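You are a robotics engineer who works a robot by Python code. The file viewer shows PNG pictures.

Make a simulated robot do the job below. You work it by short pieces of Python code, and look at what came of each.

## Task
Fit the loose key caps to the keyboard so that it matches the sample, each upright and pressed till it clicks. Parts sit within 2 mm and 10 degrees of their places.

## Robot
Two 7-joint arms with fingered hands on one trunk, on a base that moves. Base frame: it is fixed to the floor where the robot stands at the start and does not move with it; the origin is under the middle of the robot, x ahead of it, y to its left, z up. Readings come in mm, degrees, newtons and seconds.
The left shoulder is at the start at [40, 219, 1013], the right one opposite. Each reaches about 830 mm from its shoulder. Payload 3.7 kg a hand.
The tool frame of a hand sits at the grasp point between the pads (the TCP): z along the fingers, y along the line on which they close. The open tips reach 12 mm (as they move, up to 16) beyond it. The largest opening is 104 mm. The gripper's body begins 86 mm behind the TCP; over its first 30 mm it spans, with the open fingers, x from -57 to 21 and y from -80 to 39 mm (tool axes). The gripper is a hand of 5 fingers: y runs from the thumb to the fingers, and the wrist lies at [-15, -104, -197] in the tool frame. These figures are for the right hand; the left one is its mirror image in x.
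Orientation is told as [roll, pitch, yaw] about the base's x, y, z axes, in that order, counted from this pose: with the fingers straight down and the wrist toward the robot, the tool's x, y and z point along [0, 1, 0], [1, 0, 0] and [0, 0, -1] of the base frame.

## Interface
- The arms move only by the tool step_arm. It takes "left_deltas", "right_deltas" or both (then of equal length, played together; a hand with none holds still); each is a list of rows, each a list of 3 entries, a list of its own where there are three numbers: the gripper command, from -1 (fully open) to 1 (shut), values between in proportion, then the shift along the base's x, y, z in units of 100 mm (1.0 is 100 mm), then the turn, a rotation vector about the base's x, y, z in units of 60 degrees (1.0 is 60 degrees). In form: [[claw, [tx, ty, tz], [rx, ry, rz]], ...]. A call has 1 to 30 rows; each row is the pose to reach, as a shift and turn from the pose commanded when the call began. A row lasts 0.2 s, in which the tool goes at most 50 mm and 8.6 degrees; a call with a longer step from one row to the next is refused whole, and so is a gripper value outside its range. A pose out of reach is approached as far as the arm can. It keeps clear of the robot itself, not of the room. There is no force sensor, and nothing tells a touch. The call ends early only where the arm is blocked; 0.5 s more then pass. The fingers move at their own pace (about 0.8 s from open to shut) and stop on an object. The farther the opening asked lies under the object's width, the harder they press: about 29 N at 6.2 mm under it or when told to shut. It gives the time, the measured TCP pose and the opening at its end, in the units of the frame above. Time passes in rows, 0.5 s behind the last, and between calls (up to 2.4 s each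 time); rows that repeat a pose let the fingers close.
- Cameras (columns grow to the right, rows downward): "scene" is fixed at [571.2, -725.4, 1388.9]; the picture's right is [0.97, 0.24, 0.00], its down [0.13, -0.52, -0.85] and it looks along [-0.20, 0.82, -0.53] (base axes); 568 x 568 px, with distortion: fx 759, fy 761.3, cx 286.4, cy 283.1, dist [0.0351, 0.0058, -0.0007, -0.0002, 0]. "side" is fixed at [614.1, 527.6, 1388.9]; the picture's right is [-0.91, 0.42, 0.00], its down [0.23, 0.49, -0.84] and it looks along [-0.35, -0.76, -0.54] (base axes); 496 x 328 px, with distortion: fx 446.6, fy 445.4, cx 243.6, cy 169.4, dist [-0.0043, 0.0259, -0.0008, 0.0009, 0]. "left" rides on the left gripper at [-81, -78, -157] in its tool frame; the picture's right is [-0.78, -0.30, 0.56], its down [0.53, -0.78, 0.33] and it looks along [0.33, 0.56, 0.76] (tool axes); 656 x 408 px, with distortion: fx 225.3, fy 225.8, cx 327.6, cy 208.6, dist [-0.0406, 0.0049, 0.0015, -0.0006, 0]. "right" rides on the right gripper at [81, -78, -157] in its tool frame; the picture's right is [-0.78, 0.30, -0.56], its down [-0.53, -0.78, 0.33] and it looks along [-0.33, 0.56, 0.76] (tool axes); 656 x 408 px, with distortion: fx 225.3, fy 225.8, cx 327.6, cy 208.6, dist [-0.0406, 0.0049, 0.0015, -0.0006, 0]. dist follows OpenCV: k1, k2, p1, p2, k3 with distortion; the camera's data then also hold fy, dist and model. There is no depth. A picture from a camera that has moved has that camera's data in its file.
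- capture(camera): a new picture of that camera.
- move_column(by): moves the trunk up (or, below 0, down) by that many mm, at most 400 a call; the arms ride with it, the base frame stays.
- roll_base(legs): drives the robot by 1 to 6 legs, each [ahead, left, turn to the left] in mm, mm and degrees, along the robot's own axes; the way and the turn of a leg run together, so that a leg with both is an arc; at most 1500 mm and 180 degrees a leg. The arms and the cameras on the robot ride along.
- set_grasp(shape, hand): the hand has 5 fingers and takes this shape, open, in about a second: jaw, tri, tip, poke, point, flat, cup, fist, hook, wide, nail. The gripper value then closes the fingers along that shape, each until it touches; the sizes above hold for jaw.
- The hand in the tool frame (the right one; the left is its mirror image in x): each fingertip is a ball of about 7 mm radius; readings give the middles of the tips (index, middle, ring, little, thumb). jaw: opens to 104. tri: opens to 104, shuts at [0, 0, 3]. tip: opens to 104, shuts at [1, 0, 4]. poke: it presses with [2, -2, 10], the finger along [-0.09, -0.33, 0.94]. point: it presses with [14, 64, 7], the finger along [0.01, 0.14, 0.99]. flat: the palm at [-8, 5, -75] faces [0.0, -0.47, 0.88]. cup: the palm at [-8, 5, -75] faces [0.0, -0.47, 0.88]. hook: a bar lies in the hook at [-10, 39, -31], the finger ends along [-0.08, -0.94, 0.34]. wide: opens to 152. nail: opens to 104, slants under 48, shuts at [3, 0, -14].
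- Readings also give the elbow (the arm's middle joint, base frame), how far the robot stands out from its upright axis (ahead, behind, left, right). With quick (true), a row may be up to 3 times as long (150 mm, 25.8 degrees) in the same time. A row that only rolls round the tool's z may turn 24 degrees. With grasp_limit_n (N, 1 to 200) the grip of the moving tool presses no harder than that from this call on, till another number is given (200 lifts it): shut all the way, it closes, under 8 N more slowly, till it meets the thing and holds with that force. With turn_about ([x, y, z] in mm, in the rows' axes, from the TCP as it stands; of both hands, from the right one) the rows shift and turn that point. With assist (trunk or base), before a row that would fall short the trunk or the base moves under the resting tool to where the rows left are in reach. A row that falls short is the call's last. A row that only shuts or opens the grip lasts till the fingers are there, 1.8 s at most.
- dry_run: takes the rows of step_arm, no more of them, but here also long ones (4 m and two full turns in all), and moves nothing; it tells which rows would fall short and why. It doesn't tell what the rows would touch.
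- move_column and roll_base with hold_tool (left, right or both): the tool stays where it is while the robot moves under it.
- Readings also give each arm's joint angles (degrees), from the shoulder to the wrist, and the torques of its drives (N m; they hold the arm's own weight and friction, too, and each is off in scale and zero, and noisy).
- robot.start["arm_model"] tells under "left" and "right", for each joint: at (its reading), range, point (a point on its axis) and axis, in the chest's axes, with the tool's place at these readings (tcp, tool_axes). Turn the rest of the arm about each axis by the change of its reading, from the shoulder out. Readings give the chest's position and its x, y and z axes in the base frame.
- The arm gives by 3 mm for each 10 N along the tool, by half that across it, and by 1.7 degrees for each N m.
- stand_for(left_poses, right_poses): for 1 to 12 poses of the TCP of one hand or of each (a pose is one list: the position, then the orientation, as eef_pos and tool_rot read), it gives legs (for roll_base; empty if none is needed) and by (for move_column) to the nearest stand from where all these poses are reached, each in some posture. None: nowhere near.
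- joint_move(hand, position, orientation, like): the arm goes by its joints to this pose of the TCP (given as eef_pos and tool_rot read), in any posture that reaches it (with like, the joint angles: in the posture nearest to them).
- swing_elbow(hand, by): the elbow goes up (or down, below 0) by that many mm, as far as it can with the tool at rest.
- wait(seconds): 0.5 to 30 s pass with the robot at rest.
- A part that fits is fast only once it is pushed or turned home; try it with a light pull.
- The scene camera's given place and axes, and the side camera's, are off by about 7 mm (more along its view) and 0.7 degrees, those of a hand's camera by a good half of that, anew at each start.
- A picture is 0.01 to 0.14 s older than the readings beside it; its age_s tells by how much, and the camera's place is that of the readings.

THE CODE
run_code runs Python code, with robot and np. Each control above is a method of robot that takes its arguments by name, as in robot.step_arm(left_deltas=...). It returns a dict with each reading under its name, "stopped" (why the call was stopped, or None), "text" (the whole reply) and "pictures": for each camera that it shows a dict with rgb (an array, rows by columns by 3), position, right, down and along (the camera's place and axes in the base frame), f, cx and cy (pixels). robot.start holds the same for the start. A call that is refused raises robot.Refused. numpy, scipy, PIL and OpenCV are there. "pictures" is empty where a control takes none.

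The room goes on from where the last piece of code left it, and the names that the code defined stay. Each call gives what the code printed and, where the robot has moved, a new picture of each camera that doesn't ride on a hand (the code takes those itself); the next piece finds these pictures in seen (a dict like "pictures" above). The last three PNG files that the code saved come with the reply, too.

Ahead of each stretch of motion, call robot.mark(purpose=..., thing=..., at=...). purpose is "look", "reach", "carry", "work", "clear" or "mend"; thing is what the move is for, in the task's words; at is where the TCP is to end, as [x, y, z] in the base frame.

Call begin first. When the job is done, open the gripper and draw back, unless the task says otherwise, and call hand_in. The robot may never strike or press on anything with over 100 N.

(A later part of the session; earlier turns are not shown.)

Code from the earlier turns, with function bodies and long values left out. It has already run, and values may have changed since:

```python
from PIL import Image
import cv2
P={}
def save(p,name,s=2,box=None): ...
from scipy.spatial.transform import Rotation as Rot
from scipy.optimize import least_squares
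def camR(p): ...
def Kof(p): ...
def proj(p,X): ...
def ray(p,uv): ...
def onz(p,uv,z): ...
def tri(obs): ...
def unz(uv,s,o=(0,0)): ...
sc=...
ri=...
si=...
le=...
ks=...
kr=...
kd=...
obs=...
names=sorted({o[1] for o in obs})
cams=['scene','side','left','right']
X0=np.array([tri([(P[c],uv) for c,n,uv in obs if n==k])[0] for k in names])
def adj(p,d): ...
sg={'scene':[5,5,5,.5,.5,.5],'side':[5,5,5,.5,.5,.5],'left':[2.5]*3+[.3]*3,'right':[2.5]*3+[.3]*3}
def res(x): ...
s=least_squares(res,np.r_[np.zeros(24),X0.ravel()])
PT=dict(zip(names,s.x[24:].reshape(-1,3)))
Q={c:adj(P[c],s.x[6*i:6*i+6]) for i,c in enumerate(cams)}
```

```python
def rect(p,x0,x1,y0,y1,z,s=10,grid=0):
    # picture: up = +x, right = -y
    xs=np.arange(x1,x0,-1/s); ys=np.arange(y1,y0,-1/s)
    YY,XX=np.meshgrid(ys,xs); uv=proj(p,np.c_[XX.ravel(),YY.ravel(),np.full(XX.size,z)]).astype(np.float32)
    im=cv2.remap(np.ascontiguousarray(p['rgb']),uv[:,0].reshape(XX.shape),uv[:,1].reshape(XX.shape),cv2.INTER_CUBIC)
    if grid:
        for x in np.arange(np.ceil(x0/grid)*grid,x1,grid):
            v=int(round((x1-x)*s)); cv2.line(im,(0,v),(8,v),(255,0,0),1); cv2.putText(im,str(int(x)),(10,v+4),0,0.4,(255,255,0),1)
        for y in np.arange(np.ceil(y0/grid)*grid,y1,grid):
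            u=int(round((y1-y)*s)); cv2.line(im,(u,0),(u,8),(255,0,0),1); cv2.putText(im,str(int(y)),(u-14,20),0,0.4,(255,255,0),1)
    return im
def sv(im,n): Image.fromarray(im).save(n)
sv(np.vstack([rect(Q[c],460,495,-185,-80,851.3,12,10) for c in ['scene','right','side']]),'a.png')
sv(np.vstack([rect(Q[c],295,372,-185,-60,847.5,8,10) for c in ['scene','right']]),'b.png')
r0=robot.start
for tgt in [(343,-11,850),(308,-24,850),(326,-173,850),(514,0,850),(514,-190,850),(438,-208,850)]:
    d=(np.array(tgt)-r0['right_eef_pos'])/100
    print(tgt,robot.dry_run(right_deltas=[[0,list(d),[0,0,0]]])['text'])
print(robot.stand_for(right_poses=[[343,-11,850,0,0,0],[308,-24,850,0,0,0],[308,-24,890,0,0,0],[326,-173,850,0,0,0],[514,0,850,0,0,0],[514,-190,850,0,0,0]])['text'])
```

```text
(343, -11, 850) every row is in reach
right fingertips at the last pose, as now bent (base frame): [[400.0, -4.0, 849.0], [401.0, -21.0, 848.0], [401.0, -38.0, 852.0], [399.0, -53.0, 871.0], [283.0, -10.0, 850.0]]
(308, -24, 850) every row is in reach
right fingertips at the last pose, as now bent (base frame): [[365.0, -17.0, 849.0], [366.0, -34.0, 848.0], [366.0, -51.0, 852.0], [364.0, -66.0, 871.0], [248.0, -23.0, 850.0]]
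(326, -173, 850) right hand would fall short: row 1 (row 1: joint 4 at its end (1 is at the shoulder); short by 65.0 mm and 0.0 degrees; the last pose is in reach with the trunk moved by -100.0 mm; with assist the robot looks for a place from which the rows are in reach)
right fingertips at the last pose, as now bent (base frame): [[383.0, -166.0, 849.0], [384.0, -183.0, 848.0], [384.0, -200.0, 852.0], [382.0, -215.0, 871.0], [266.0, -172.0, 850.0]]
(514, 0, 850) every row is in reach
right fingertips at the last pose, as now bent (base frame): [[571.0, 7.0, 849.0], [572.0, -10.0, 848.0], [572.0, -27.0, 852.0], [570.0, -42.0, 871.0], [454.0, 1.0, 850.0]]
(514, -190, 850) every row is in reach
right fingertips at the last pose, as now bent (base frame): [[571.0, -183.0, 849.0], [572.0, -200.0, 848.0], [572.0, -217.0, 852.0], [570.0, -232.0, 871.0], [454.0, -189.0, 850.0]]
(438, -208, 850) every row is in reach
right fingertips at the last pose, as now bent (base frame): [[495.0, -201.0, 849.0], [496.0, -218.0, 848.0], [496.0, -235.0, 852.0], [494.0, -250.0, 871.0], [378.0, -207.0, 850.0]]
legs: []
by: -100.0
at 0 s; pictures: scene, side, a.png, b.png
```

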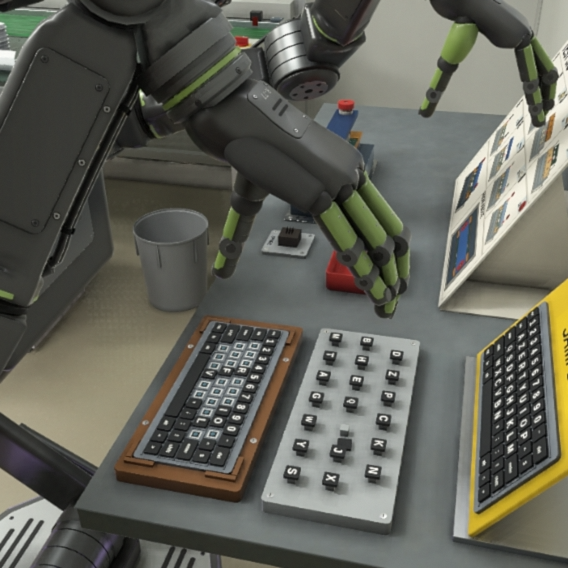

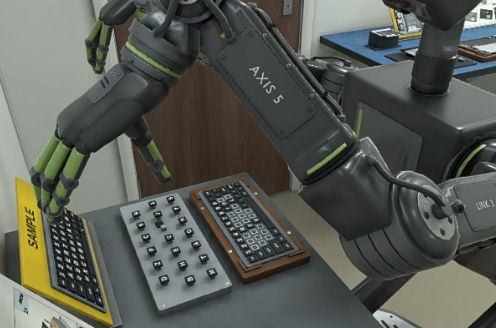

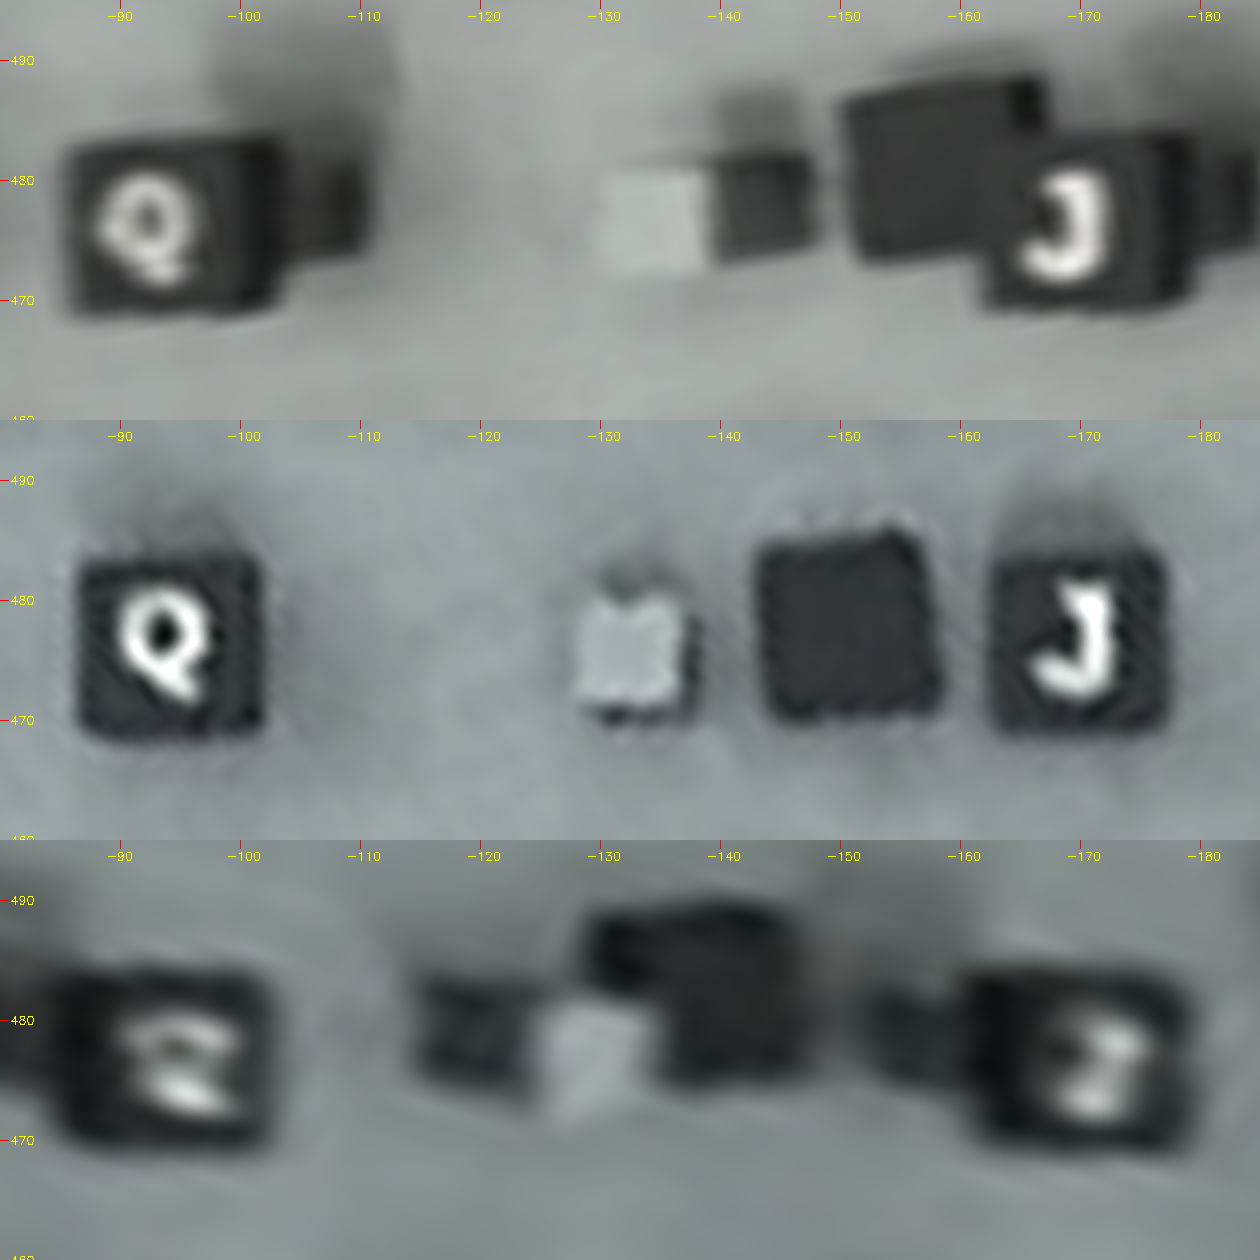

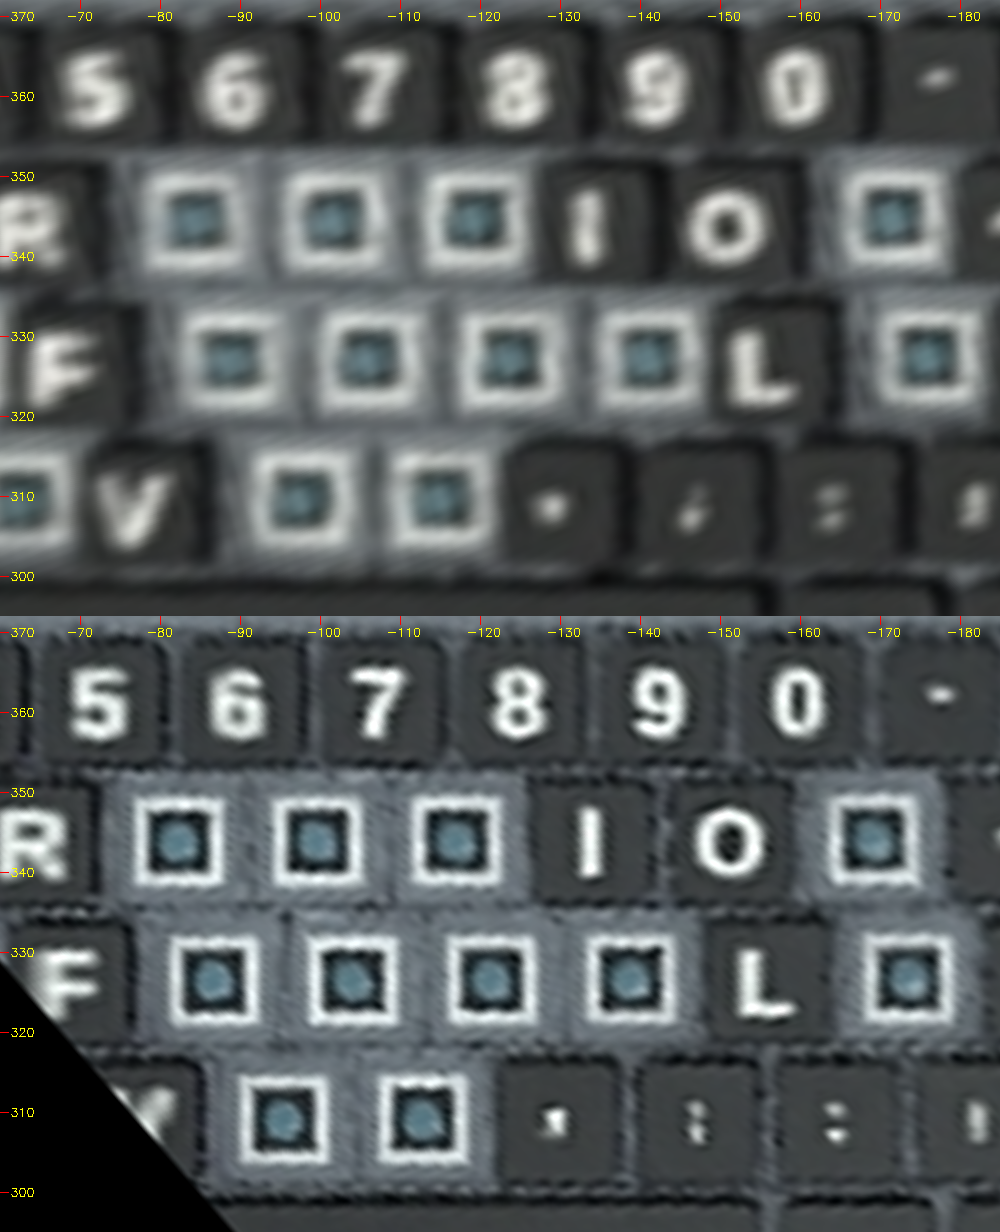

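```python
AM=robot.start['arm_model']
R0=np.array([[0,1,0],[1,0,0],[0,0,-1.]]).T
def Rtool(rpy): return Rot.from_euler('xyz',rpy,degrees=True).as_matrix()@R0
def fk(q,h='right',full=False):
    m=AM[h]; R=np.eye(3); t=np.zeros(3); pts=[]
    for i in range(7):
        p=np.array(m['point'][i]); a=np.array(m['axis'][i]); a=a/np.linalg.norm(a)
        pts.append(R@p+t)
        Ri=Rot.from_rotvec(a*np.radians(q[i]-m['at'][i])).as_matrix()
        t=R@(p-Ri@p)+t; R=R@Ri
    out=(R@np.array(m['tcp'])+t, R@np.array(m['tool_axes']).T)
    return out+(np.array(pts),) if full else out
def ik(pos,R,chest,q0,h='right'):
    rg=np.array(AM[h]['range']); mid=rg.mean(1); half=(rg[:,1]-rg[:,0])/2
    def f(q):
        p,Rq=fk(q,h); return np.r_[p+chest-pos,np.degrees(Rot.from_matrix(Rq@R.T).as_rotvec())*3,0.5*((q-mid)/half)**3,0.003*(q-q0)]
    s=least_squares(f,np.clip(q0,rg[:,0]+1,rg[:,1]-1),bounds=(rg[:,0],rg[:,1]))
    return s.x,np.linalg.norm(s.fun[:6]),fk(s.x,h,True)[2][3]+chest
q0=np.array(AM['right']['at'])
for ch in [(2,-1,1212),(-80,-1,1012),(-100,-1,1112),(-120,40,1112),(-80,-1,1162)]:
    print('chest',ch)
    for tg,rp in [((308,-24,850),(0,0,0)),((326,-173,850),(0,0,0)),((514,1,850),(0,0,0)),((514,-190,850),(0,0,0)),((478,-149,847),(-40,0,0)),((478,-220,847),(80,0,0))]:
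        q,e,el=ik(np.array(tg),Rtool(rp),np.array(ch),q0); print(tg,rp,q.round(0),round(e,1),el.round(0))
print(onz(Q['scene'],[(78,510),(300,545),(500,565),(200,305)],820))
```

```text
chest (2, -1, 1212)
(308, -24, 850) (0, 0, 0) [  79.   14. -120.  130. -151.   95.  -53.] 0.0 [ 344. -279. 1141.]
(326, -173, 850) (0, 0, 0) [  95.   40. -143.  140. -164.   75.  -56.] 4.0 [ 290. -415. 1220.]
(514, 1, 850) (0, 0, 0) [  75.   16. -103.   92. -144.   71.  -89.] 0.0 [ 340. -286. 1131.]
(514, -190, 850) (0, 0, 0) [  64.   48.  -87.  105. -147.   62. -109.] 0.0 [ 246. -440. 1113.]
(478, -149, 847) (-40, 0, 0) [  85.   13. -124.   97. -139.   95.  -94.] 0.0 [ 350. -275. 1173.]
(478, -220, 847) (80, 0, 0) [   4.   19.   12.   83.  -90.   65. -172.] 32.4 [  81. -329.  917.]
chest (-80, -1, 1012)
(308, -24, 850) (0, 0, 0) [ 108.   23. -100.  127. -114.   87.  -73.] 0.0 [ 244. -324. 1105.]
(326, -173, 850) (0, 0, 0) [  95.   56.  -88.  136. -119.   86. -100.] 0.0 [ 149. -472. 1032.]
(514, 1, 850) (0, 0, 0) [  97.   13.  -94.   79. -117.   75. -110.] 0.0 [ 269. -272. 1050.]
(514, -190, 850) (0, 0, 0) [  93.   42.  -88.   92. -117.   71. -126.] 0.0 [ 207. -416. 1026.]
(478, -149, 847) (-40, 0, 0) [ 108.   16. -115.   91. -121.   93. -117.] 0.0 [ 256. -286. 1100.]
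(478, -220, 847) (80, 0, 0) [  26.   31.    1.   83.  -82.   63. -158.] 0.0 [  96. -383.  778.]
chest (-100, -1, 1112)
(308, -24, 850) (0, 0, 0) [  91.   23. -104.  123. -133.   87.  -74.] 0.0 [ 238. -323. 1112.]
(326, -173, 850) (0, 0, 0) [  75.   55.  -88.  130. -139.   80. -100.] 0.0 [ 131. -467. 1063.]
(514, 1, 850) (0, 0, 0) [  86.   11.  -97.   72. -126.   66. -109.] 0.0 [ 253. -258. 1089.]
(514, -190, 850) (0, 0, 0) [  82.   39.  -90.   85. -126.   61. -124.] 0.0 [ 195. -403. 1077.]
(478, -149, 847) (-40, 0, 0) [  94.   13. -116.   83. -131.   88. -115.] 0.0 [ 251. -273. 1125.]
(478, -220, 847) (80, 0, 0) [  26.   20.    9.   68.  -90.   69. -172.] 9.3 [  87. -331.  855.]
chest (-120, 40, 1112)
(308, -24, 850) (0, 0, 0) [  87.   32. -100.  124. -136.   85.  -83.] 0.0 [ 197. -329. 1094.]
(326, -173, 850) (0, 0, 0) [  72.   61.  -83.  127. -137.   74. -109.] 0.0 [  82. -446. 1062.]
(514, 1, 850) (0, 0, 0) [  85.   15.  -95.   70. -125.   64. -114.] 0.0 [ 228. -241. 1087.]
(514, -190, 850) (0, 0, 0) [  82.   41.  -89.   79. -122.   57. -132.] 0.0 [ 169. -370. 1078.]
(478, -149, 847) (-40, 0, 0) [  93.   18. -115.   81. -134.   84. -119.] 0.0 [ 225. -260. 1120.]
(478, -220, 847) (80, 0, 0) [  31.   23.    9.   61.  -90.   70. -172.] 20.1 [  83. -308.  874.]
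chest (-80, -1, 1162)
(308, -24, 850) (0, 0, 0) [  83.   21. -108.  123. -142.   88.  -70.] 0.0 [ 258. -317. 1123.]
(326, -173, 850) (0, 0, 0) [  65.   55.  -88.  131. -150.   78.  -98.] 0.0 [ 138. -467. 1079.]
(514, 1, 850) (0, 0, 0) [  81.   12.  -98.   75. -133.   65. -103.] 0.0 [ 268. -263. 1111.]
(514, -190, 850) (0, 0, 0) [  76.   40.  -90.   88. -133.   58. -119.] 0.0 [ 205. -409. 1100.]
(478, -149, 847) (-40, 0, 0) [  88.   13. -118.   84. -136.   88. -110.] 0.0 [ 271. -272. 1145.]
(478, -220, 847) (80, 0, 0) [  20.   20.    7.   71.  -90.   65. -172.] 22.9 [  78. -333.  891.]
[[ 240.82 -274.5   820.  ]
 [ 460.03 -264.98  820.  ]
 [ 638.17 -243.6   820.  ]
 [ 234.53   93.19  820.  ]]
at 0 s; pictures: none, as the robot has not moved
```

```python
VIEWS=[]
def snap(c,tag=''):
    r=robot.capture(camera=c); p=r['pictures'][c]; p=dict(p); p['cam']=c; p['tag']=tag; p['rd']={k:v for k,v in r.items() if k not in('pictures','text')}
    VIEWS.append(p); return p
for c in cams:
    p=dict(P[c]); p['cam']=c; p['tag']='start'; p['rd']={k:v for k,v in robot.start.items() if k not in('pictures','text','arm_model')}; VIEWS.append(p)
robot.mark(purpose='reach',thing='key caps on the tray',at=[380,-281,1185])
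r=robot.roll_base(legs=[[-90,0,0]]); print(r['stopped'],r['right_eef_pos'],r['robot x, y, heading'])
snap('right','base'); snap('left','base')
r=robot.move_column(by=70); print(r['stopped'],r['right_eef_pos'])
r=robot.set_grasp(shape='tip',hand='right'); print(r['text'])
a=snap('right','col'); b=snap('left','col'); c=snap('scene','col'); d=snap('side','col')
save(a,'a.png'); save(b,'b.png')
```

```text
None [378.5, -280.3, 1115.6] [-89.2, 1.5, -0.1]
None [380.5, -280.0, 1184.9]
time_s: 4.0
left_eef_pos: [491.8, 99.4, 1178.8]
left_tool_rot: [0.1, 0.1, 0.0]
left_width: 103.8
left_shape: jaw
left_fingertips: [[-6.5, 58.2, 2.8], [11.5, 58.5, 3.9], [28.5, 59.9, -0.4], [43.3, 56.8, -18.6], [0.2, -58.6, 2.7]]
left_joint angles: [104.8, 13.7, -51.3, 65.6, 55.0, -108.2, 38.5]
left_joint torques: [10.98, -0.26, 4.17, 1.02, -0.48, 1.12, -0.13]
left_elbow: [248.6, 281.4, 1175.5]
right_eef_pos: [380.5, -280.3, 1185.1]
right_tool_rot: [0.1, 0.1, 0.0]
right_width: 103.3
right_shape: tip
right_fingertips: [[0.9, 58.5, 2.7], [-8.5, -3.9, -46.3], [-25.2, -7.3, -52.5], [-36.7, -9.5, -57.1], [0.2, -58.7, 2.2]]
right_joint angles: [104.5, 47.3, -48.0, 93.5, -105.0, 115.1, -142.7]
right_joint torques: [12.22, -1.71, 4.17, -0.92, -0.42, -0.51, -0.09]
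right_elbow: [165.3, -440.9, 1154.1]
trunk travel left (down, up): [-320.0, 151.0]
robot x, y, heading: [-89.0, 1.5, -0.1]
stands out: [657.0, 388.0, 358.0, 522.0]
chest position: [-89.3, -0.7, 1082.8]
chest axes: [[1.0, 0.0001, -0.0022], [-0.0001, 1.0, 0.001], [0.0022, -0.001, 1.0]]
at 4 s; pictures: scene, side, a.png, b.png
```

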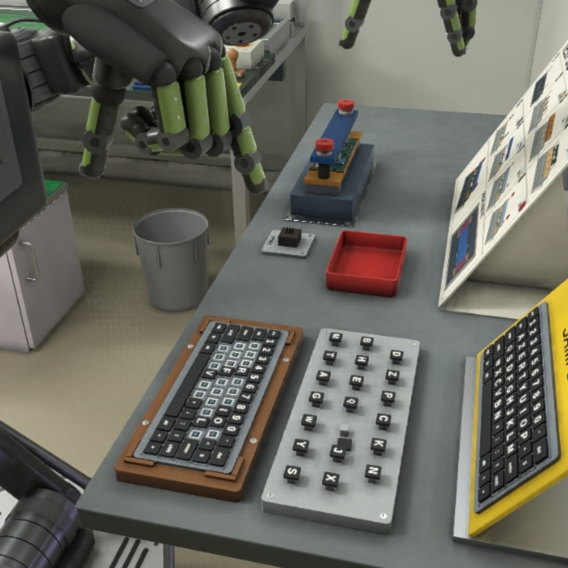

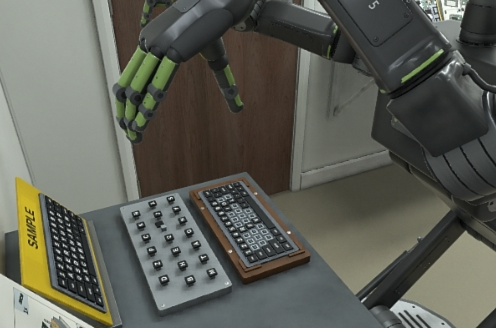

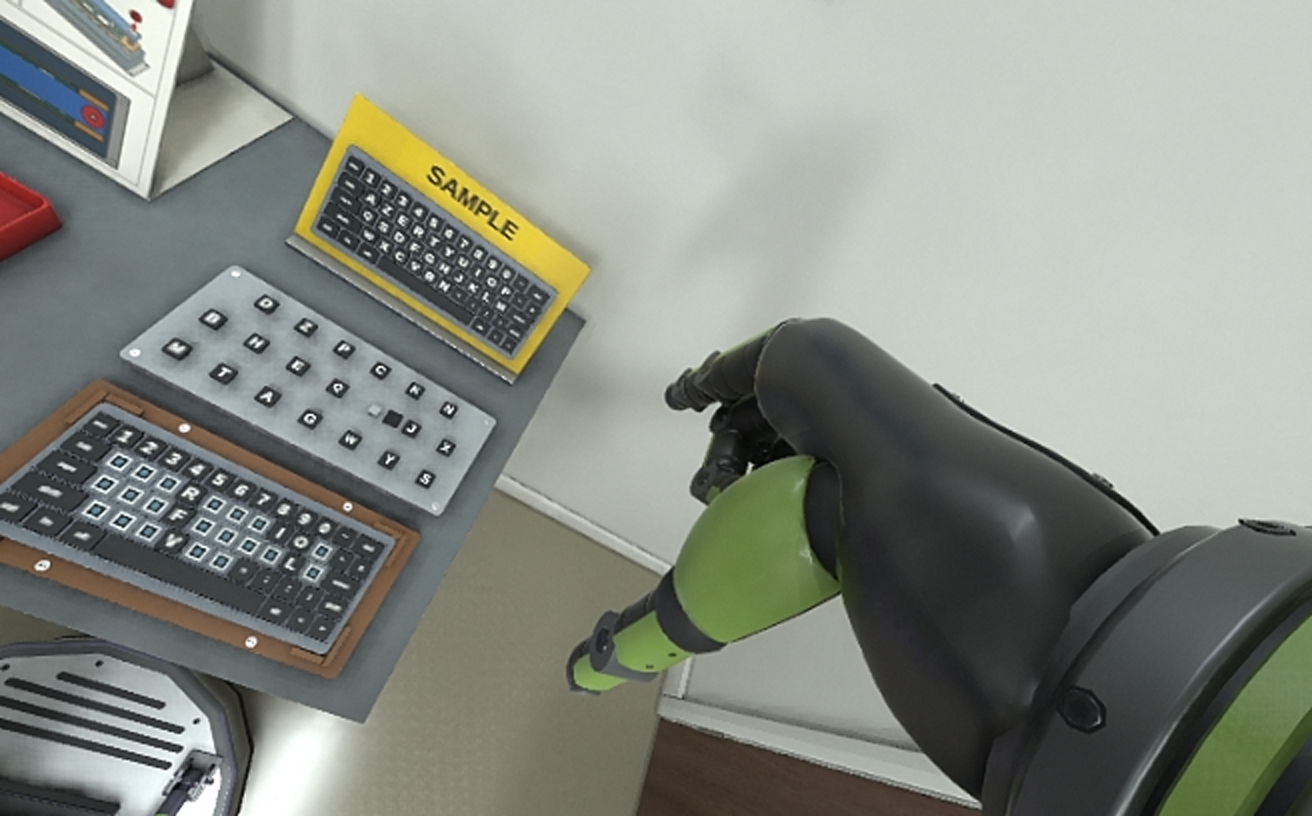

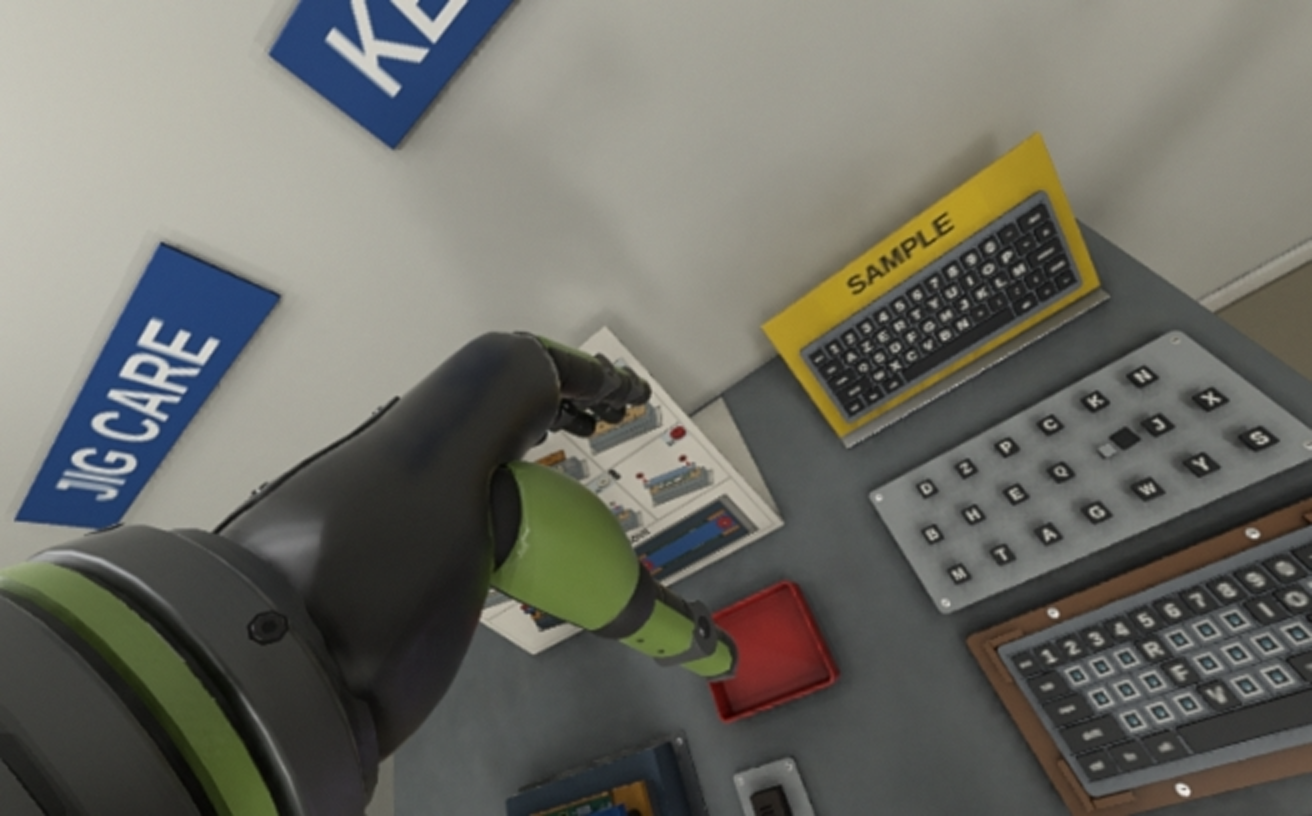

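```python
ST={'r':r,'g':-1.0}
def gw(w): return float(np.clip(1-w/52.,-1,1))
def pos(): return np.array(ST['r']['right_eef_pos'],float)
def rpy(): return np.array(ST['r']['right_tool_rot'],float)
def show(r=None):
    r=r or ST['r']; f=r['right_fingertips']
    print('t',r['time_s'],'pos',r['right_eef_pos'],'rot',r['right_tool_rot'],'w',r['right_width'],'idx',f[0],'th',f[4],'stop',r['stopped'])
def rows(rs,**kw):
    # rs: list of (g, dpos mm, drot deg rotvec)
    r=robot.step_arm(right_deltas=[[float(g),[float(v)/100 for v in d],[float(v)/60 for v in w]] for g,d,w in rs],**kw)
    ST['r']=r; ST['g']=rs[-1][0]; return r
def ease(n): 
    t=np.arange(1,n+1)/n; return 0.5*(t+ (3*t**2-2*t**3))
def line(d,g=None,w=(0,0,0),n=None,step=38,**kw):
    d=np.array(d,float); w=np.array(w,float); g=ST['g'] if g is None else g
    n=n or int(max(1,np.ceil(np.linalg.norm(d)/step),np.ceil(np.linalg.norm(w)/6.5)))
    return rows([(g,d*s,w*s) for s in ease(n)],**kw)
robot.mark(purpose='reach',thing='key cap S',at=[438.5,-208,855])
line(np.array([415,-237,1000])-pos(),g=gw(50)); show(); a=snap('right','in1'); snap('scene','in1'); snap('side','in1')
line(np.array([438,-208,890])-pos(),g=gw(27)); show(); b=snap('right','in2'); c=snap('scene','in2'); snap('side','in2')
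print(ST['r']['text'])
save(a,'a.png'); save(b,'b.png'); save(c,'c.png',4,(220,330,450,540))
```

```text
t 6.3 pos [413.9, -236.3, 1001.2] rot [0.1, 0.1, 0.0] w 49.7 idx [0.1, 31.9, 3.9] th [0.8, -33.4, 3.3] stop None
t 7.6 pos [435.7, -207.8, 890.7] rot [0.1, 0.1, 0.0] w 21.5 idx [-0.4, 18.6, 3.9] th [-0.1, -19.1, 2.3] stop None
time_s: 7.6
left_eef_pos: [491.9, 99.5, 1178.8]
left_tool_rot: [0.1, 0.1, 0.0]
left_width: 103.8
left_shape: jaw
left_fingertips: [[-6.5, 58.2, 2.8], [11.5, 58.5, 3.9], [28.5, 59.9, -0.4], [43.3, 56.8, -18.6], [0.2, -58.6, 2.7]]
left_joint angles: [104.7, 13.8, -51.3, 65.9, 55.0, -108.3, 38.6]
left_joint torques: [11.04, 0.42, 4.4, 1.4, -0.53, 1.04, -0.07]
left_elbow: [249.4, 280.9, 1178.6]
right_eef_pos: [435.7, -207.8, 890.7]
right_tool_rot: [0.1, 0.1, 0.0]
right_width: 21.5
right_shape: tip
right_fingertips: [[-0.4, 18.6, 3.9], [-8.7, -3.9, -47.6], [-25.5, -6.8, -54.9], [-36.7, -8.4, -61.8], [-0.1, -19.1, 2.3]]
right_joint angles: [77.7, 51.7, -73.5, 110.7, -125.9, 78.8, -121.9]
right_joint torques: [12.54, 1.91, 6.57, 0.85, -0.67, -0.28, -0.02]
right_elbow: [159.9, -455.4, 1047.8]
right joints allow a turn about the tool's z of: [310.0, -30.0]
trunk travel left (down, up): [-320.0, 151.0]
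robot x, y, heading: [-89.0, 1.5, -0.1]
stands out: [657.0, 388.0, 358.0, 529.0]
chest position: [-87.9, -1.3, 1084.1]
chest axes: [[1.0, 0.0, -0.0025], [0.0, 1.0, 0.0009], [0.0025, -0.0009, 1.0]]
at 8 s; pictures: scene, side, a.png, b.png, c.png
```

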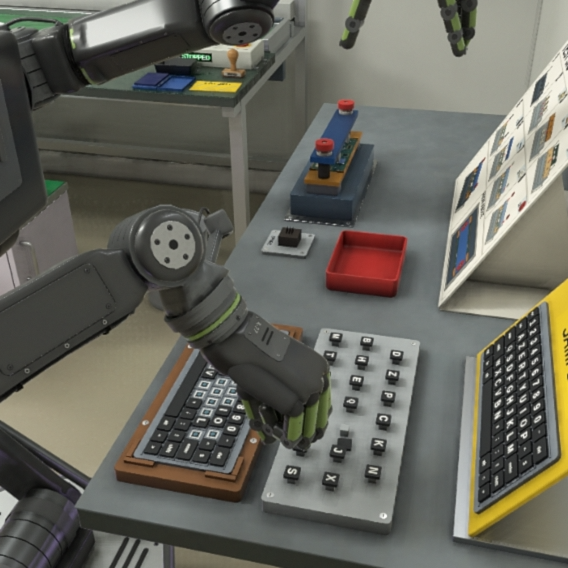

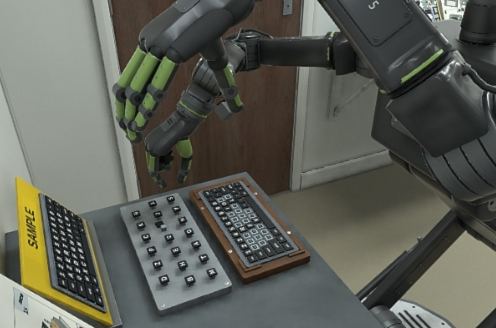

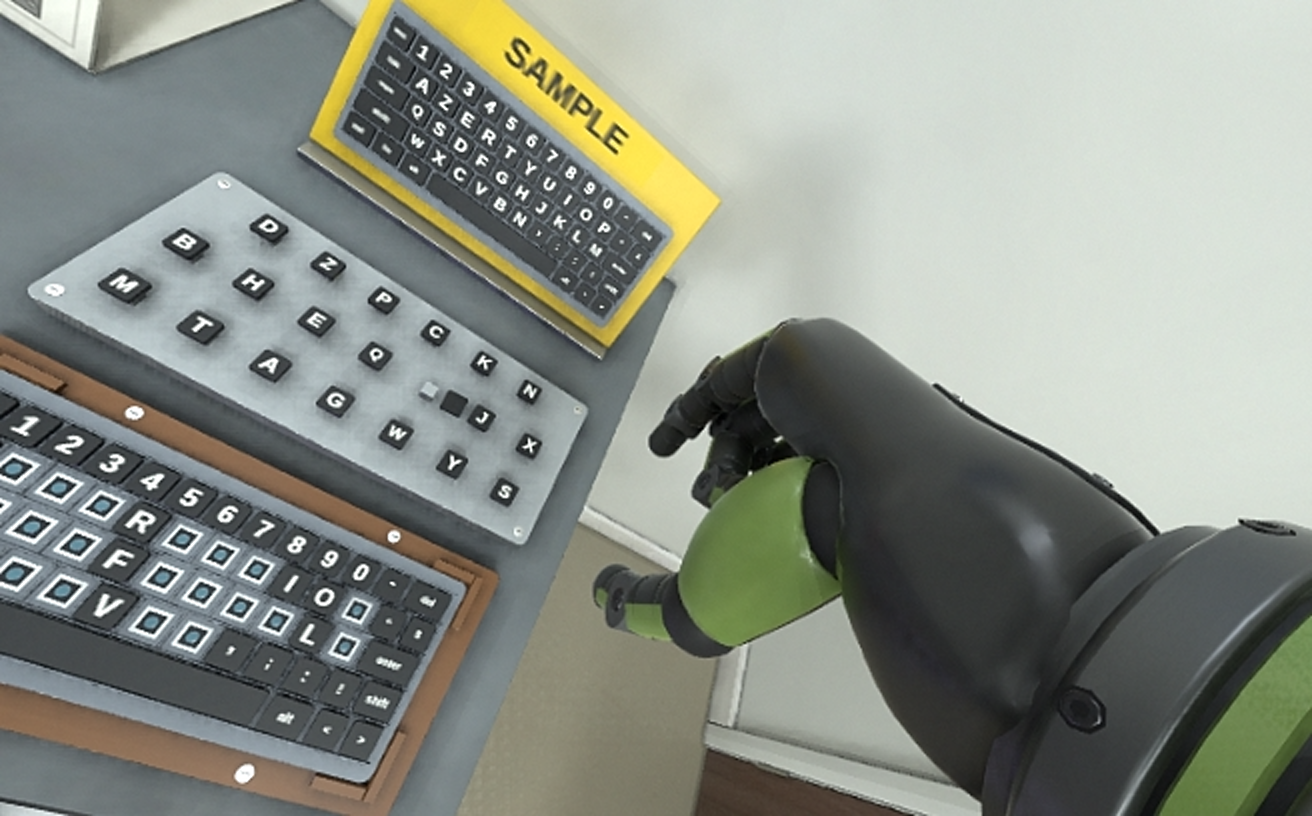

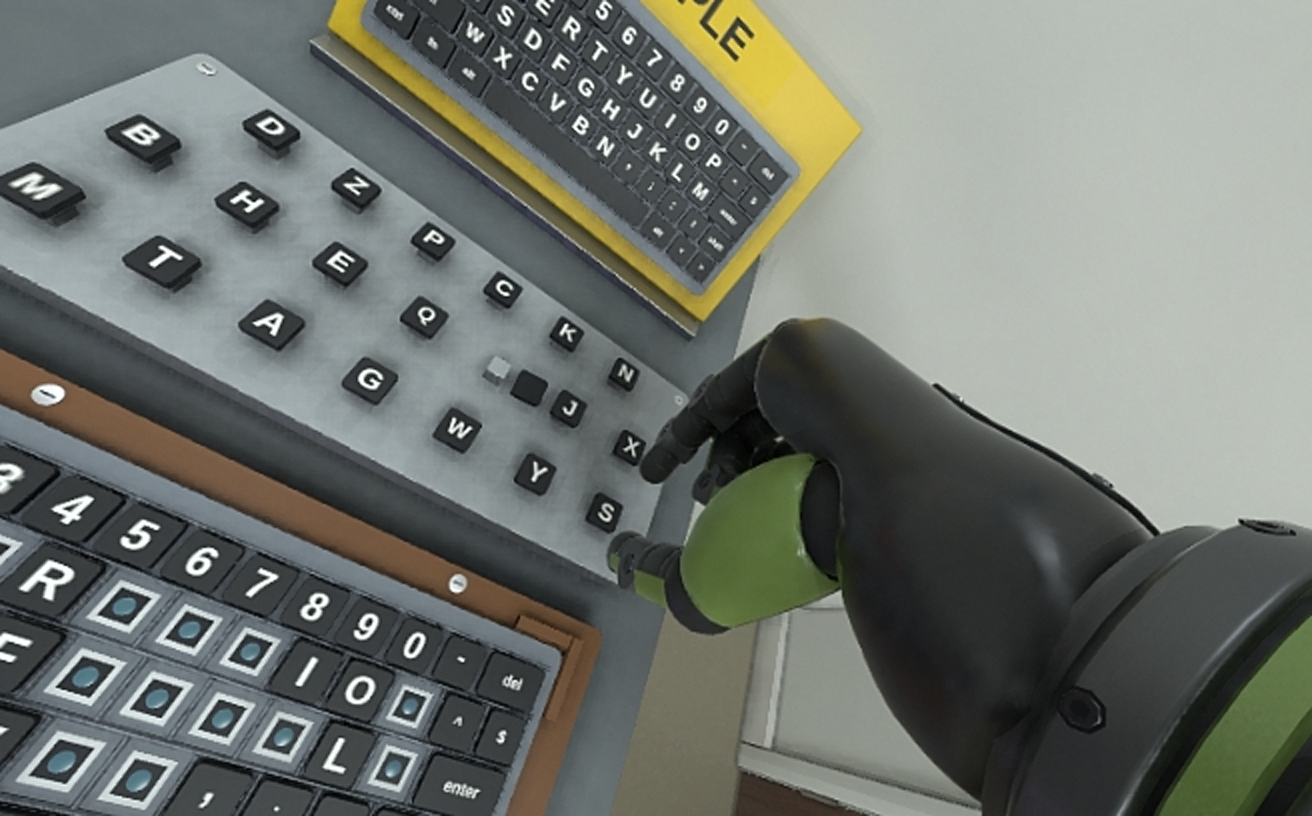

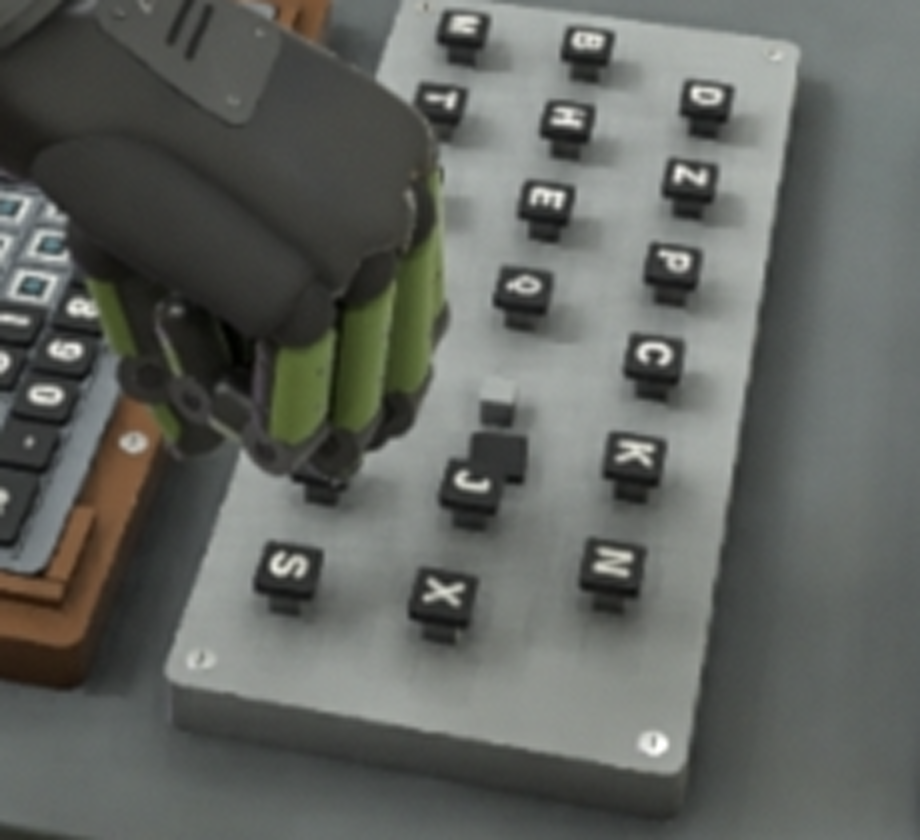

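```python
from scipy.sparse import lil_matrix
def corr(p,d):
    # d: shift and turn in the camera's own frame
    q=dict(p); R=camR(p); q['position']=p['position']+d[:3]@R
    q['right'],q['down'],q['along']=Rot.from_rotvec(np.radians(d[3:])).as_matrix()@R; return q
CAL={}
for c in cams:
    R=camR(P[c]); CAL[c]=np.r_[R@(Q[c]['position']-P[c]['position']),np.degrees(Rot.from_matrix(camR(Q[c])@R.T).as_rotvec())]
def cal(p): return corr(p,CAL[p['cam']])
def patch(q,X,h=7,s=5):
    n=int(h*s); a=np.arange(-n,n+1)/s; YY,XX=np.meshgrid(X[1]-a,X[0]-a)
    uv=proj(q,np.c_[XX.ravel(),YY.ravel(),np.full(XX.size,X[2])]).astype(np.float32)
    g=q.get('gray'); 
    if g is None: g=q['gray']=cv2.cvtColor(np.ascontiguousarray(q['rgb']),cv2.COLOR_RGB2GRAY).astype(np.float32)
    H,W=g.shape
    ok=uv[:,0].min()>1 and uv[:,1].min()>1 and uv[:,0].max()<W-2 and uv[:,1].max()<H-2 and ((X-q['position'])@camR(q)[2])/np.linalg.norm(X-q['position'])>0.45
    return cv2.remap(g,uv[:,0].reshape(XX.shape),uv[:,1].reshape(XX.shape),cv2.INTER_CUBIC),ok
def match(q,X,T,sr=4,s=5):
    h=(T.shape[0]-1)/2/s
    im,ok=patch(q,X,h+sr,s)
    if not ok: return None,0
    m=cv2.matchTemplate(cv2.GaussianBlur(im,(0,0),1.5),cv2.GaussianBlur(T,(0,0),2),cv2.TM_CCOEFF_NORMED)
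    i,j=np.unravel_index(m.argmax(),m.shape)
    if min(i,j)==0 or max(i,j)==m.shape[0]-1: return None,0
    di=0.5*(m[i-1,j]-m[i+1,j])/(m[i-1,j]-2*m[i,j]+m[i+1,j]); dj=0.5*(m[i,j-1]-m[i,j+1])/(m[i,j-1]-2*m[i,j]+m[i,j+1])
    c=(m.shape[0]-1)/2
    return X+np.array([-(i+di-c)/s,-(j+dj-c)/s,0]),m[i,j]
for i,v in enumerate(VIEWS): print(i,v['cam'],v['tag'],v['position'])
q=cal(VIEWS[-3]); q1=cal(VIEWS[-6])
sv(np.vstack([rect(q,295,372,-185,-40,844.9,8,10),rect(q1,295,372,-185,-40,844.9,8,10)]),'a.png')
sv(rect(q,420,530,-225,35,851.3,5,10),'b.png')
```

```text
0 scene start [ 571.2 -725.4 1388.9]
1 side start [ 614.1  527.6 1388.9]
2 left start [ 503.2   20.1 1265.7]
3 right start [ 392.6 -199.6 1273.1]
4 right base [ 302.3 -200.2 1272. ]
5 left base [ 412.7   19.3 1266.8]
6 right col [ 301.8 -199.1 1341.1]
7 left col [ 413.6   19.2 1336.1]
8 scene col [ 571.2 -725.4 1388.9]
9 side col [ 614.1  527.6 1388.9]
10 right in1 [ 335.9 -154.4 1158.9]
11 scene in1 [ 571.2 -725.4 1388.9]
12 side in1 [ 614.1  527.6 1388.9]
13 right in2 [ 359.5 -126.9 1047.6]
14 scene in2 [ 571.2 -725.4 1388.9]
15 side in2 [ 614.1  527.6 1388.9]
at 8 s; pictures: a.png, b.png
```

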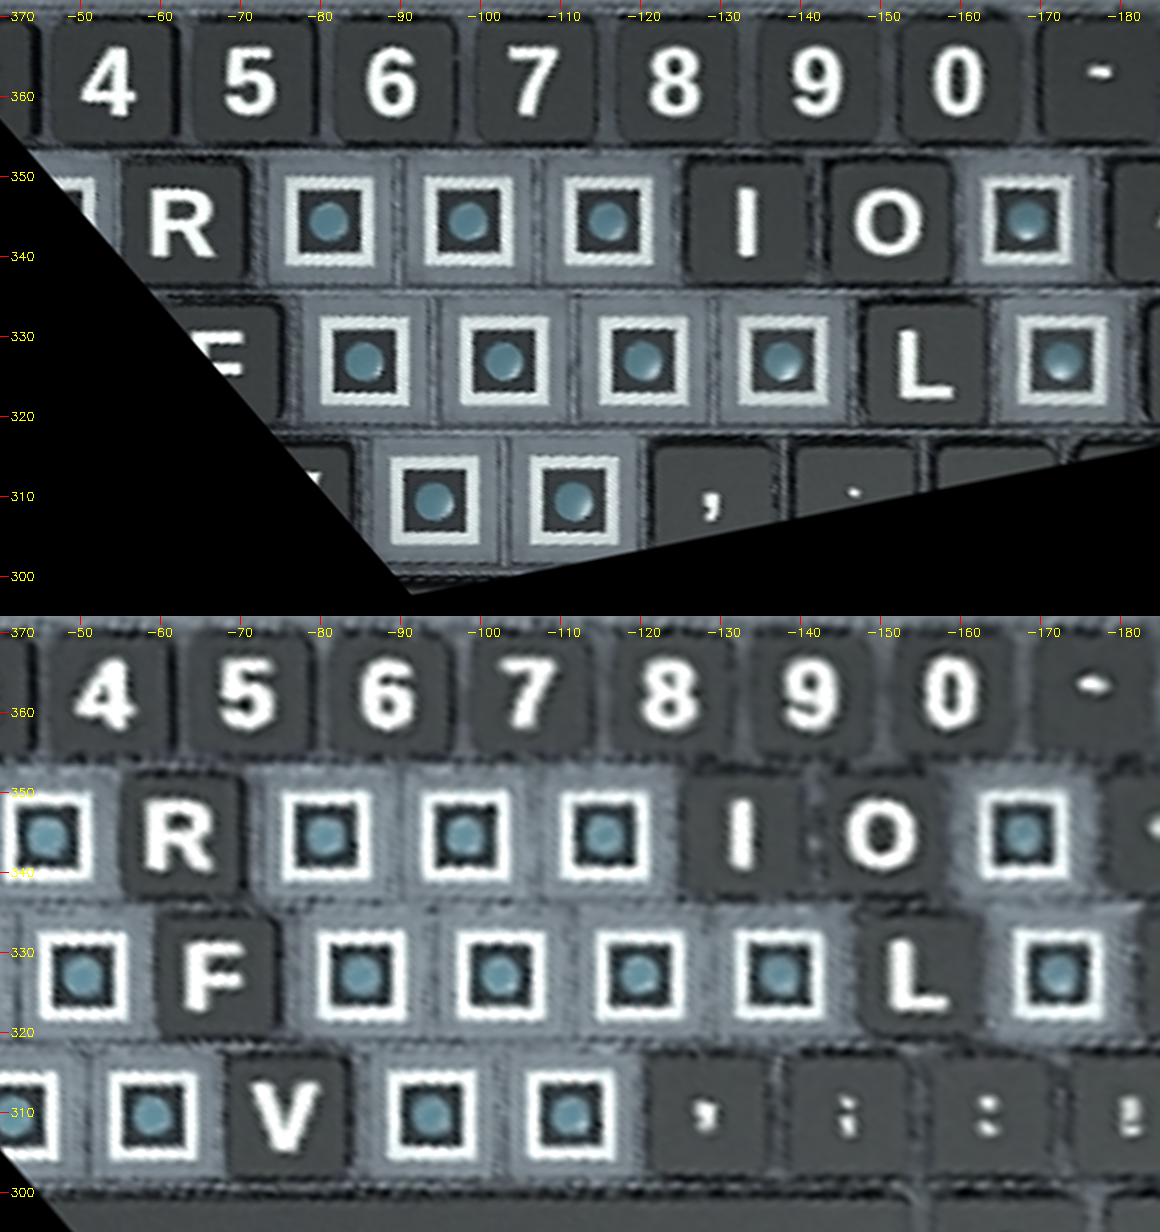

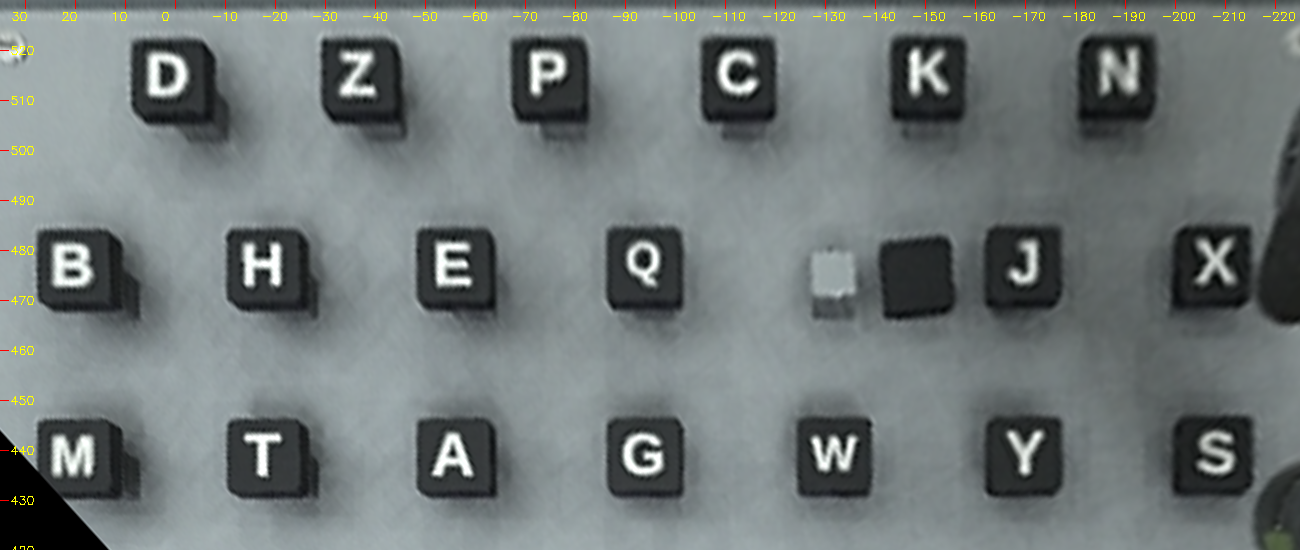

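```python
F={k:v.copy() for k,v in PT.items() if k[0] in 'tk'}
for k in F: 
    F[k][2]=851.2 if k[0]=='t' else 844.8
for i,ch in enumerate('1234567890'): F['c'+ch]=np.array([361.2,-2.0-17.52*i,847.4])
F['cR']=np.array([343.4,-63.9,847.4]);F['cI']=np.array([343.5,-134,847.4]);F['cO']=np.array([343.6,-151.5,847.4]);F['cF']=np.array([325.8,-68.6,847.4]);F['cL']=np.array([326.2,-156.1,847.4]);F['cV']=np.array([308.1,-77.2,847.4])
a=np.arange(-32,33)/5; A1,A2=np.meshgrid(a,a); mx=np.maximum(abs(A1),abs(A2))
TS=np.where(mx>5.6,130,np.where(mx>3.9,240,np.where(np.hypot(A1,A2)<2.4,135,60))).astype(np.float32)
def lettertemplate(q,X):
    # centre on the letter's bounding box
    im,ok=patch(q,X,7,10)
    if not ok: return None
    th=(im.max()+np.percentile(im,30))/2; n,lab,st,ce=cv2.connectedComponentsWithStats((im>th).astype(np.uint8))
    c=[i for i in range(1,n) if st[i,4]>200]; i=min(c,key=lambda i:np.hypot(*(ce[i]-70)))
    cx=st[i,0]+(st[i,2]-1)/2; cy=st[i,1]+(st[i,3]-1)/2
    X2=X+np.array([-(cy-70)/10,-(cx-70)/10,0]); return patch(q,X2,5.6,5)[0]
TM={}
for k in F:
    if k[0]=='k': TM[k]=TS; continue
    for vi in (13,10,6):
        q=cal(VIEWS[vi])
        if patch(q,F[k],9)[1]:
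            TM[k]=lettertemplate(q,F[k]); break
OBS=[]
def observe(vi,keys=None,thr=0.8,sr=3):
    q=cal(VIEWS[vi]); out=[]
    for k in keys or F:
        X,sc_=match(q,F[k],TM[k],sr)
        if X is not None and sc_>thr: out.append((vi,k,proj(q,X)[0],sc_))
    return out
for vi in [0,1,2,3,4,5,6,7,8,9,10,13]:
    o=observe(vi); OBS+=o; print(vi,len(o),end='; ')
def BA(OBS,extra=None,verbose=True):
    nm=sorted({o[1] for o in OBS}); vs=sorted({o[0] for o in OBS}); hv=[v for v in vs if VIEWS[v]['cam'] in('left','right')]
    by={v:([nm.index(o[1]) for o in OBS if o[0]==v],np.array([o[2] for o in OBS if o[0]==v])) for v in vs}
    n0=24+6*len(hv)
    x0=np.r_[np.concatenate([CAL[c] for c in cams]),np.zeros(6*len(hv)),np.concatenate([F[k] for k in nm])]
    def vq(x,v):
        p=VIEWS[v]; i=cams.index(p['cam']); d=x[6*i:6*i+6].copy()
        if v in hv: j=hv.index(v); d=d+x[24+6*j:30+6*j]
        return corr(p,d)
    def res(x):
        X=x[n0:].reshape(-1,3); r=[]
        for v in vs:
            e=(proj(vq(x,v),X[by[v][0]])-by[v][1]).ravel()/0.15
            r.append(np.sign(e)*np.sqrt(2*4*(np.sqrt(1+e*e/4)-1)))
        for i,c in enumerate(cams): r.append(x[6*i:6*i+6]/sg[c])
        r.append((x[24:n0].reshape(-1,6)/np.array([.5,.5,.5,.05,.05,.05])).ravel())
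        for t in 'tkc':
            z=X[[i for i,k in enumerate(nm) if k[0]==t],2]; r.append((z-z.mean())/0.1)
        if extra: r.append(extra(x))
        return np.concatenate(r)
    s=least_squares(res,x0,method='lm',max_nfev=20000)
    for i,c in enumerate(cams): CAL[c]=s.x[6*i:6*i+6].copy()
    for k,X in zip(nm,s.x[n0:].reshape(-1,3)): F[k]=X.copy()
    C=np.linalg.inv(s.jac.T@s.jac); sd=np.sqrt(np.diag(C))
    if verbose:
        print('rms',np.sqrt(np.mean(s.fun**2))); 
        for i,c in enumerate(cams): print(c,CAL[c],sd[6*i:6*i+6])
        for j,v in enumerate(hv): print(v,s.x[24+6*j:30+6*j],np.sqrt(np.mean((proj(vq(s.x,v),s.x[n0:].reshape(-1,3)[by[v][0]])-by[v][1])**2)).round(2))
        print('pt sd',sd[n0:n0+3])
    return s
s=BA(OBS)
for k in sorted(F): print(k,F[k],end=' | ')
```

```text
0 55; 1 15; 2 13; 3 38; 4 55; 5 40; 6 55; 7 48; 8 55; 9 15; 10 49; 13 37; rms 0.3184417650159106
scene [ -2.4  -10.23   2.    -0.15   0.46  -0.4 ] [2.27 1.71 1.97 0.03 0.12 0.09]
side [-0.47 -2.    2.93 -0.24  0.05 -0.19] [2.37 2.04 2.   0.09 0.14 0.1 ]
left [-2.94  1.71 -2.01  0.37  0.07 -0.01] [1.64 1.65 1.65 0.11 0.11 0.12]
right [ 0.95  0.99  6.14 -0.02 -0.46 -0.41] [1.64 1.65 1.62 0.1  0.07 0.11]
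2 [-0.31 -0.04 -0.32  0.02  0.01  0.01] 0.03
3 [-0.55 -0.1   0.83  0.   -0.04 -0.03] 0.04
4 [-0.24  0.09 -0.54  0.05  0.03 -0.04] 0.04
5 [-0.23 -0.07  0.35 -0.05  0.02 -0.03] 0.04
6 [ 0.55  0.01 -0.28  0.02 -0.01 -0.02] 0.05
7 [ 0.42  0.18 -0.11  0.04 -0.02  0.01] 0.04
10 [0.31 0.27 0.29 0.01 0.01 0.04] 0.03
13 [-0.04 -0.22 -0.06 -0.07  0.    0.05] 0.04
pt sd [1.67 1.64 1.78]
c0 [ 362.46 -159.01  848.75] | c1 [362.09  -2.36 848.78] | c2 [362.26 -19.38 848.78] | c3 [362.16 -37.19 848.75] | c4 [362.41 -54.36 848.76] | c5 [362.37 -71.91 848.74] | c6 [362.35 -89.19 848.75] | c7 [ 362.47 -106.71  848.77] | c8 [ 362.42 -124.16  848.71] | c9 [ 362.41 -141.68  848.76] | cF [327.48 -67.82 848.77] | cI [ 345.08 -133.11  848.76] | cL [ 327.66 -155.06  848.76] | cO [ 345.01 -150.42  848.75] | cR [344.97 -63.36 848.77] | cV [310.05 -76.61 848.76] | kA [344.67 -11.17 845.63] | kB [309.93 -94.1  845.64] | kC [309.89 -59.23 845.69] | kD [327.31 -50.46 845.65] | kE [344.77 -46.04 845.65] | kG [327.39 -85.3  845.66] | kH [ 327.43 -102.73  845.69] | kJ [ 327.43 -120.17  845.63] | kK [ 327.49 -137.62  845.66] | kM [ 327.56 -172.48  845.66] | kN [ 309.99 -111.54  845.64] | kP [ 345.03 -168.07  845.66] | kQ [327.25 -15.6  845.63] | kS [327.28 -33.04 845.64] | kT [344.84 -80.88 845.65] | kU [ 344.89 -115.75  845.63] | kW [309.78 -24.36 845.67] | kX [309.85 -41.78 845.66] | kY [344.88 -98.32 845.69] | kZ [344.72 -28.62 845.65] | tA [439.19 -55.62 853.72] | tB [476.87  20.09 853.74] | tC [ 515.1  -112.23  853.74] | tD [514.82   1.26 853.69] | tE [477.13 -55.8  853.7 ] | tG [439.22 -93.47 853.73] | tH [476.92 -17.65 853.68] | tJ [ 477.29 -169.03  853.66] | tK [ 515.33 -150.03  853.72] | tM [438.96  20.03 853.69] | tN [ 515.38 -188.02  853.7 ] | tP [515.05 -74.52 853.76] | tQ [477.11 -93.48 853.72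] | tS [ 439.47 -207.18  853.74] | tT [439.1  -17.8  853.72] | tW [ 439.27 -131.46  853.7 ] | tX [ 477.43 -207.11  853.69] | tY [ 439.47 -169.29  853.73] | tZ [514.94 -36.57 853.69] |
at 8 s; pictures: none, as the robot has not moved
```

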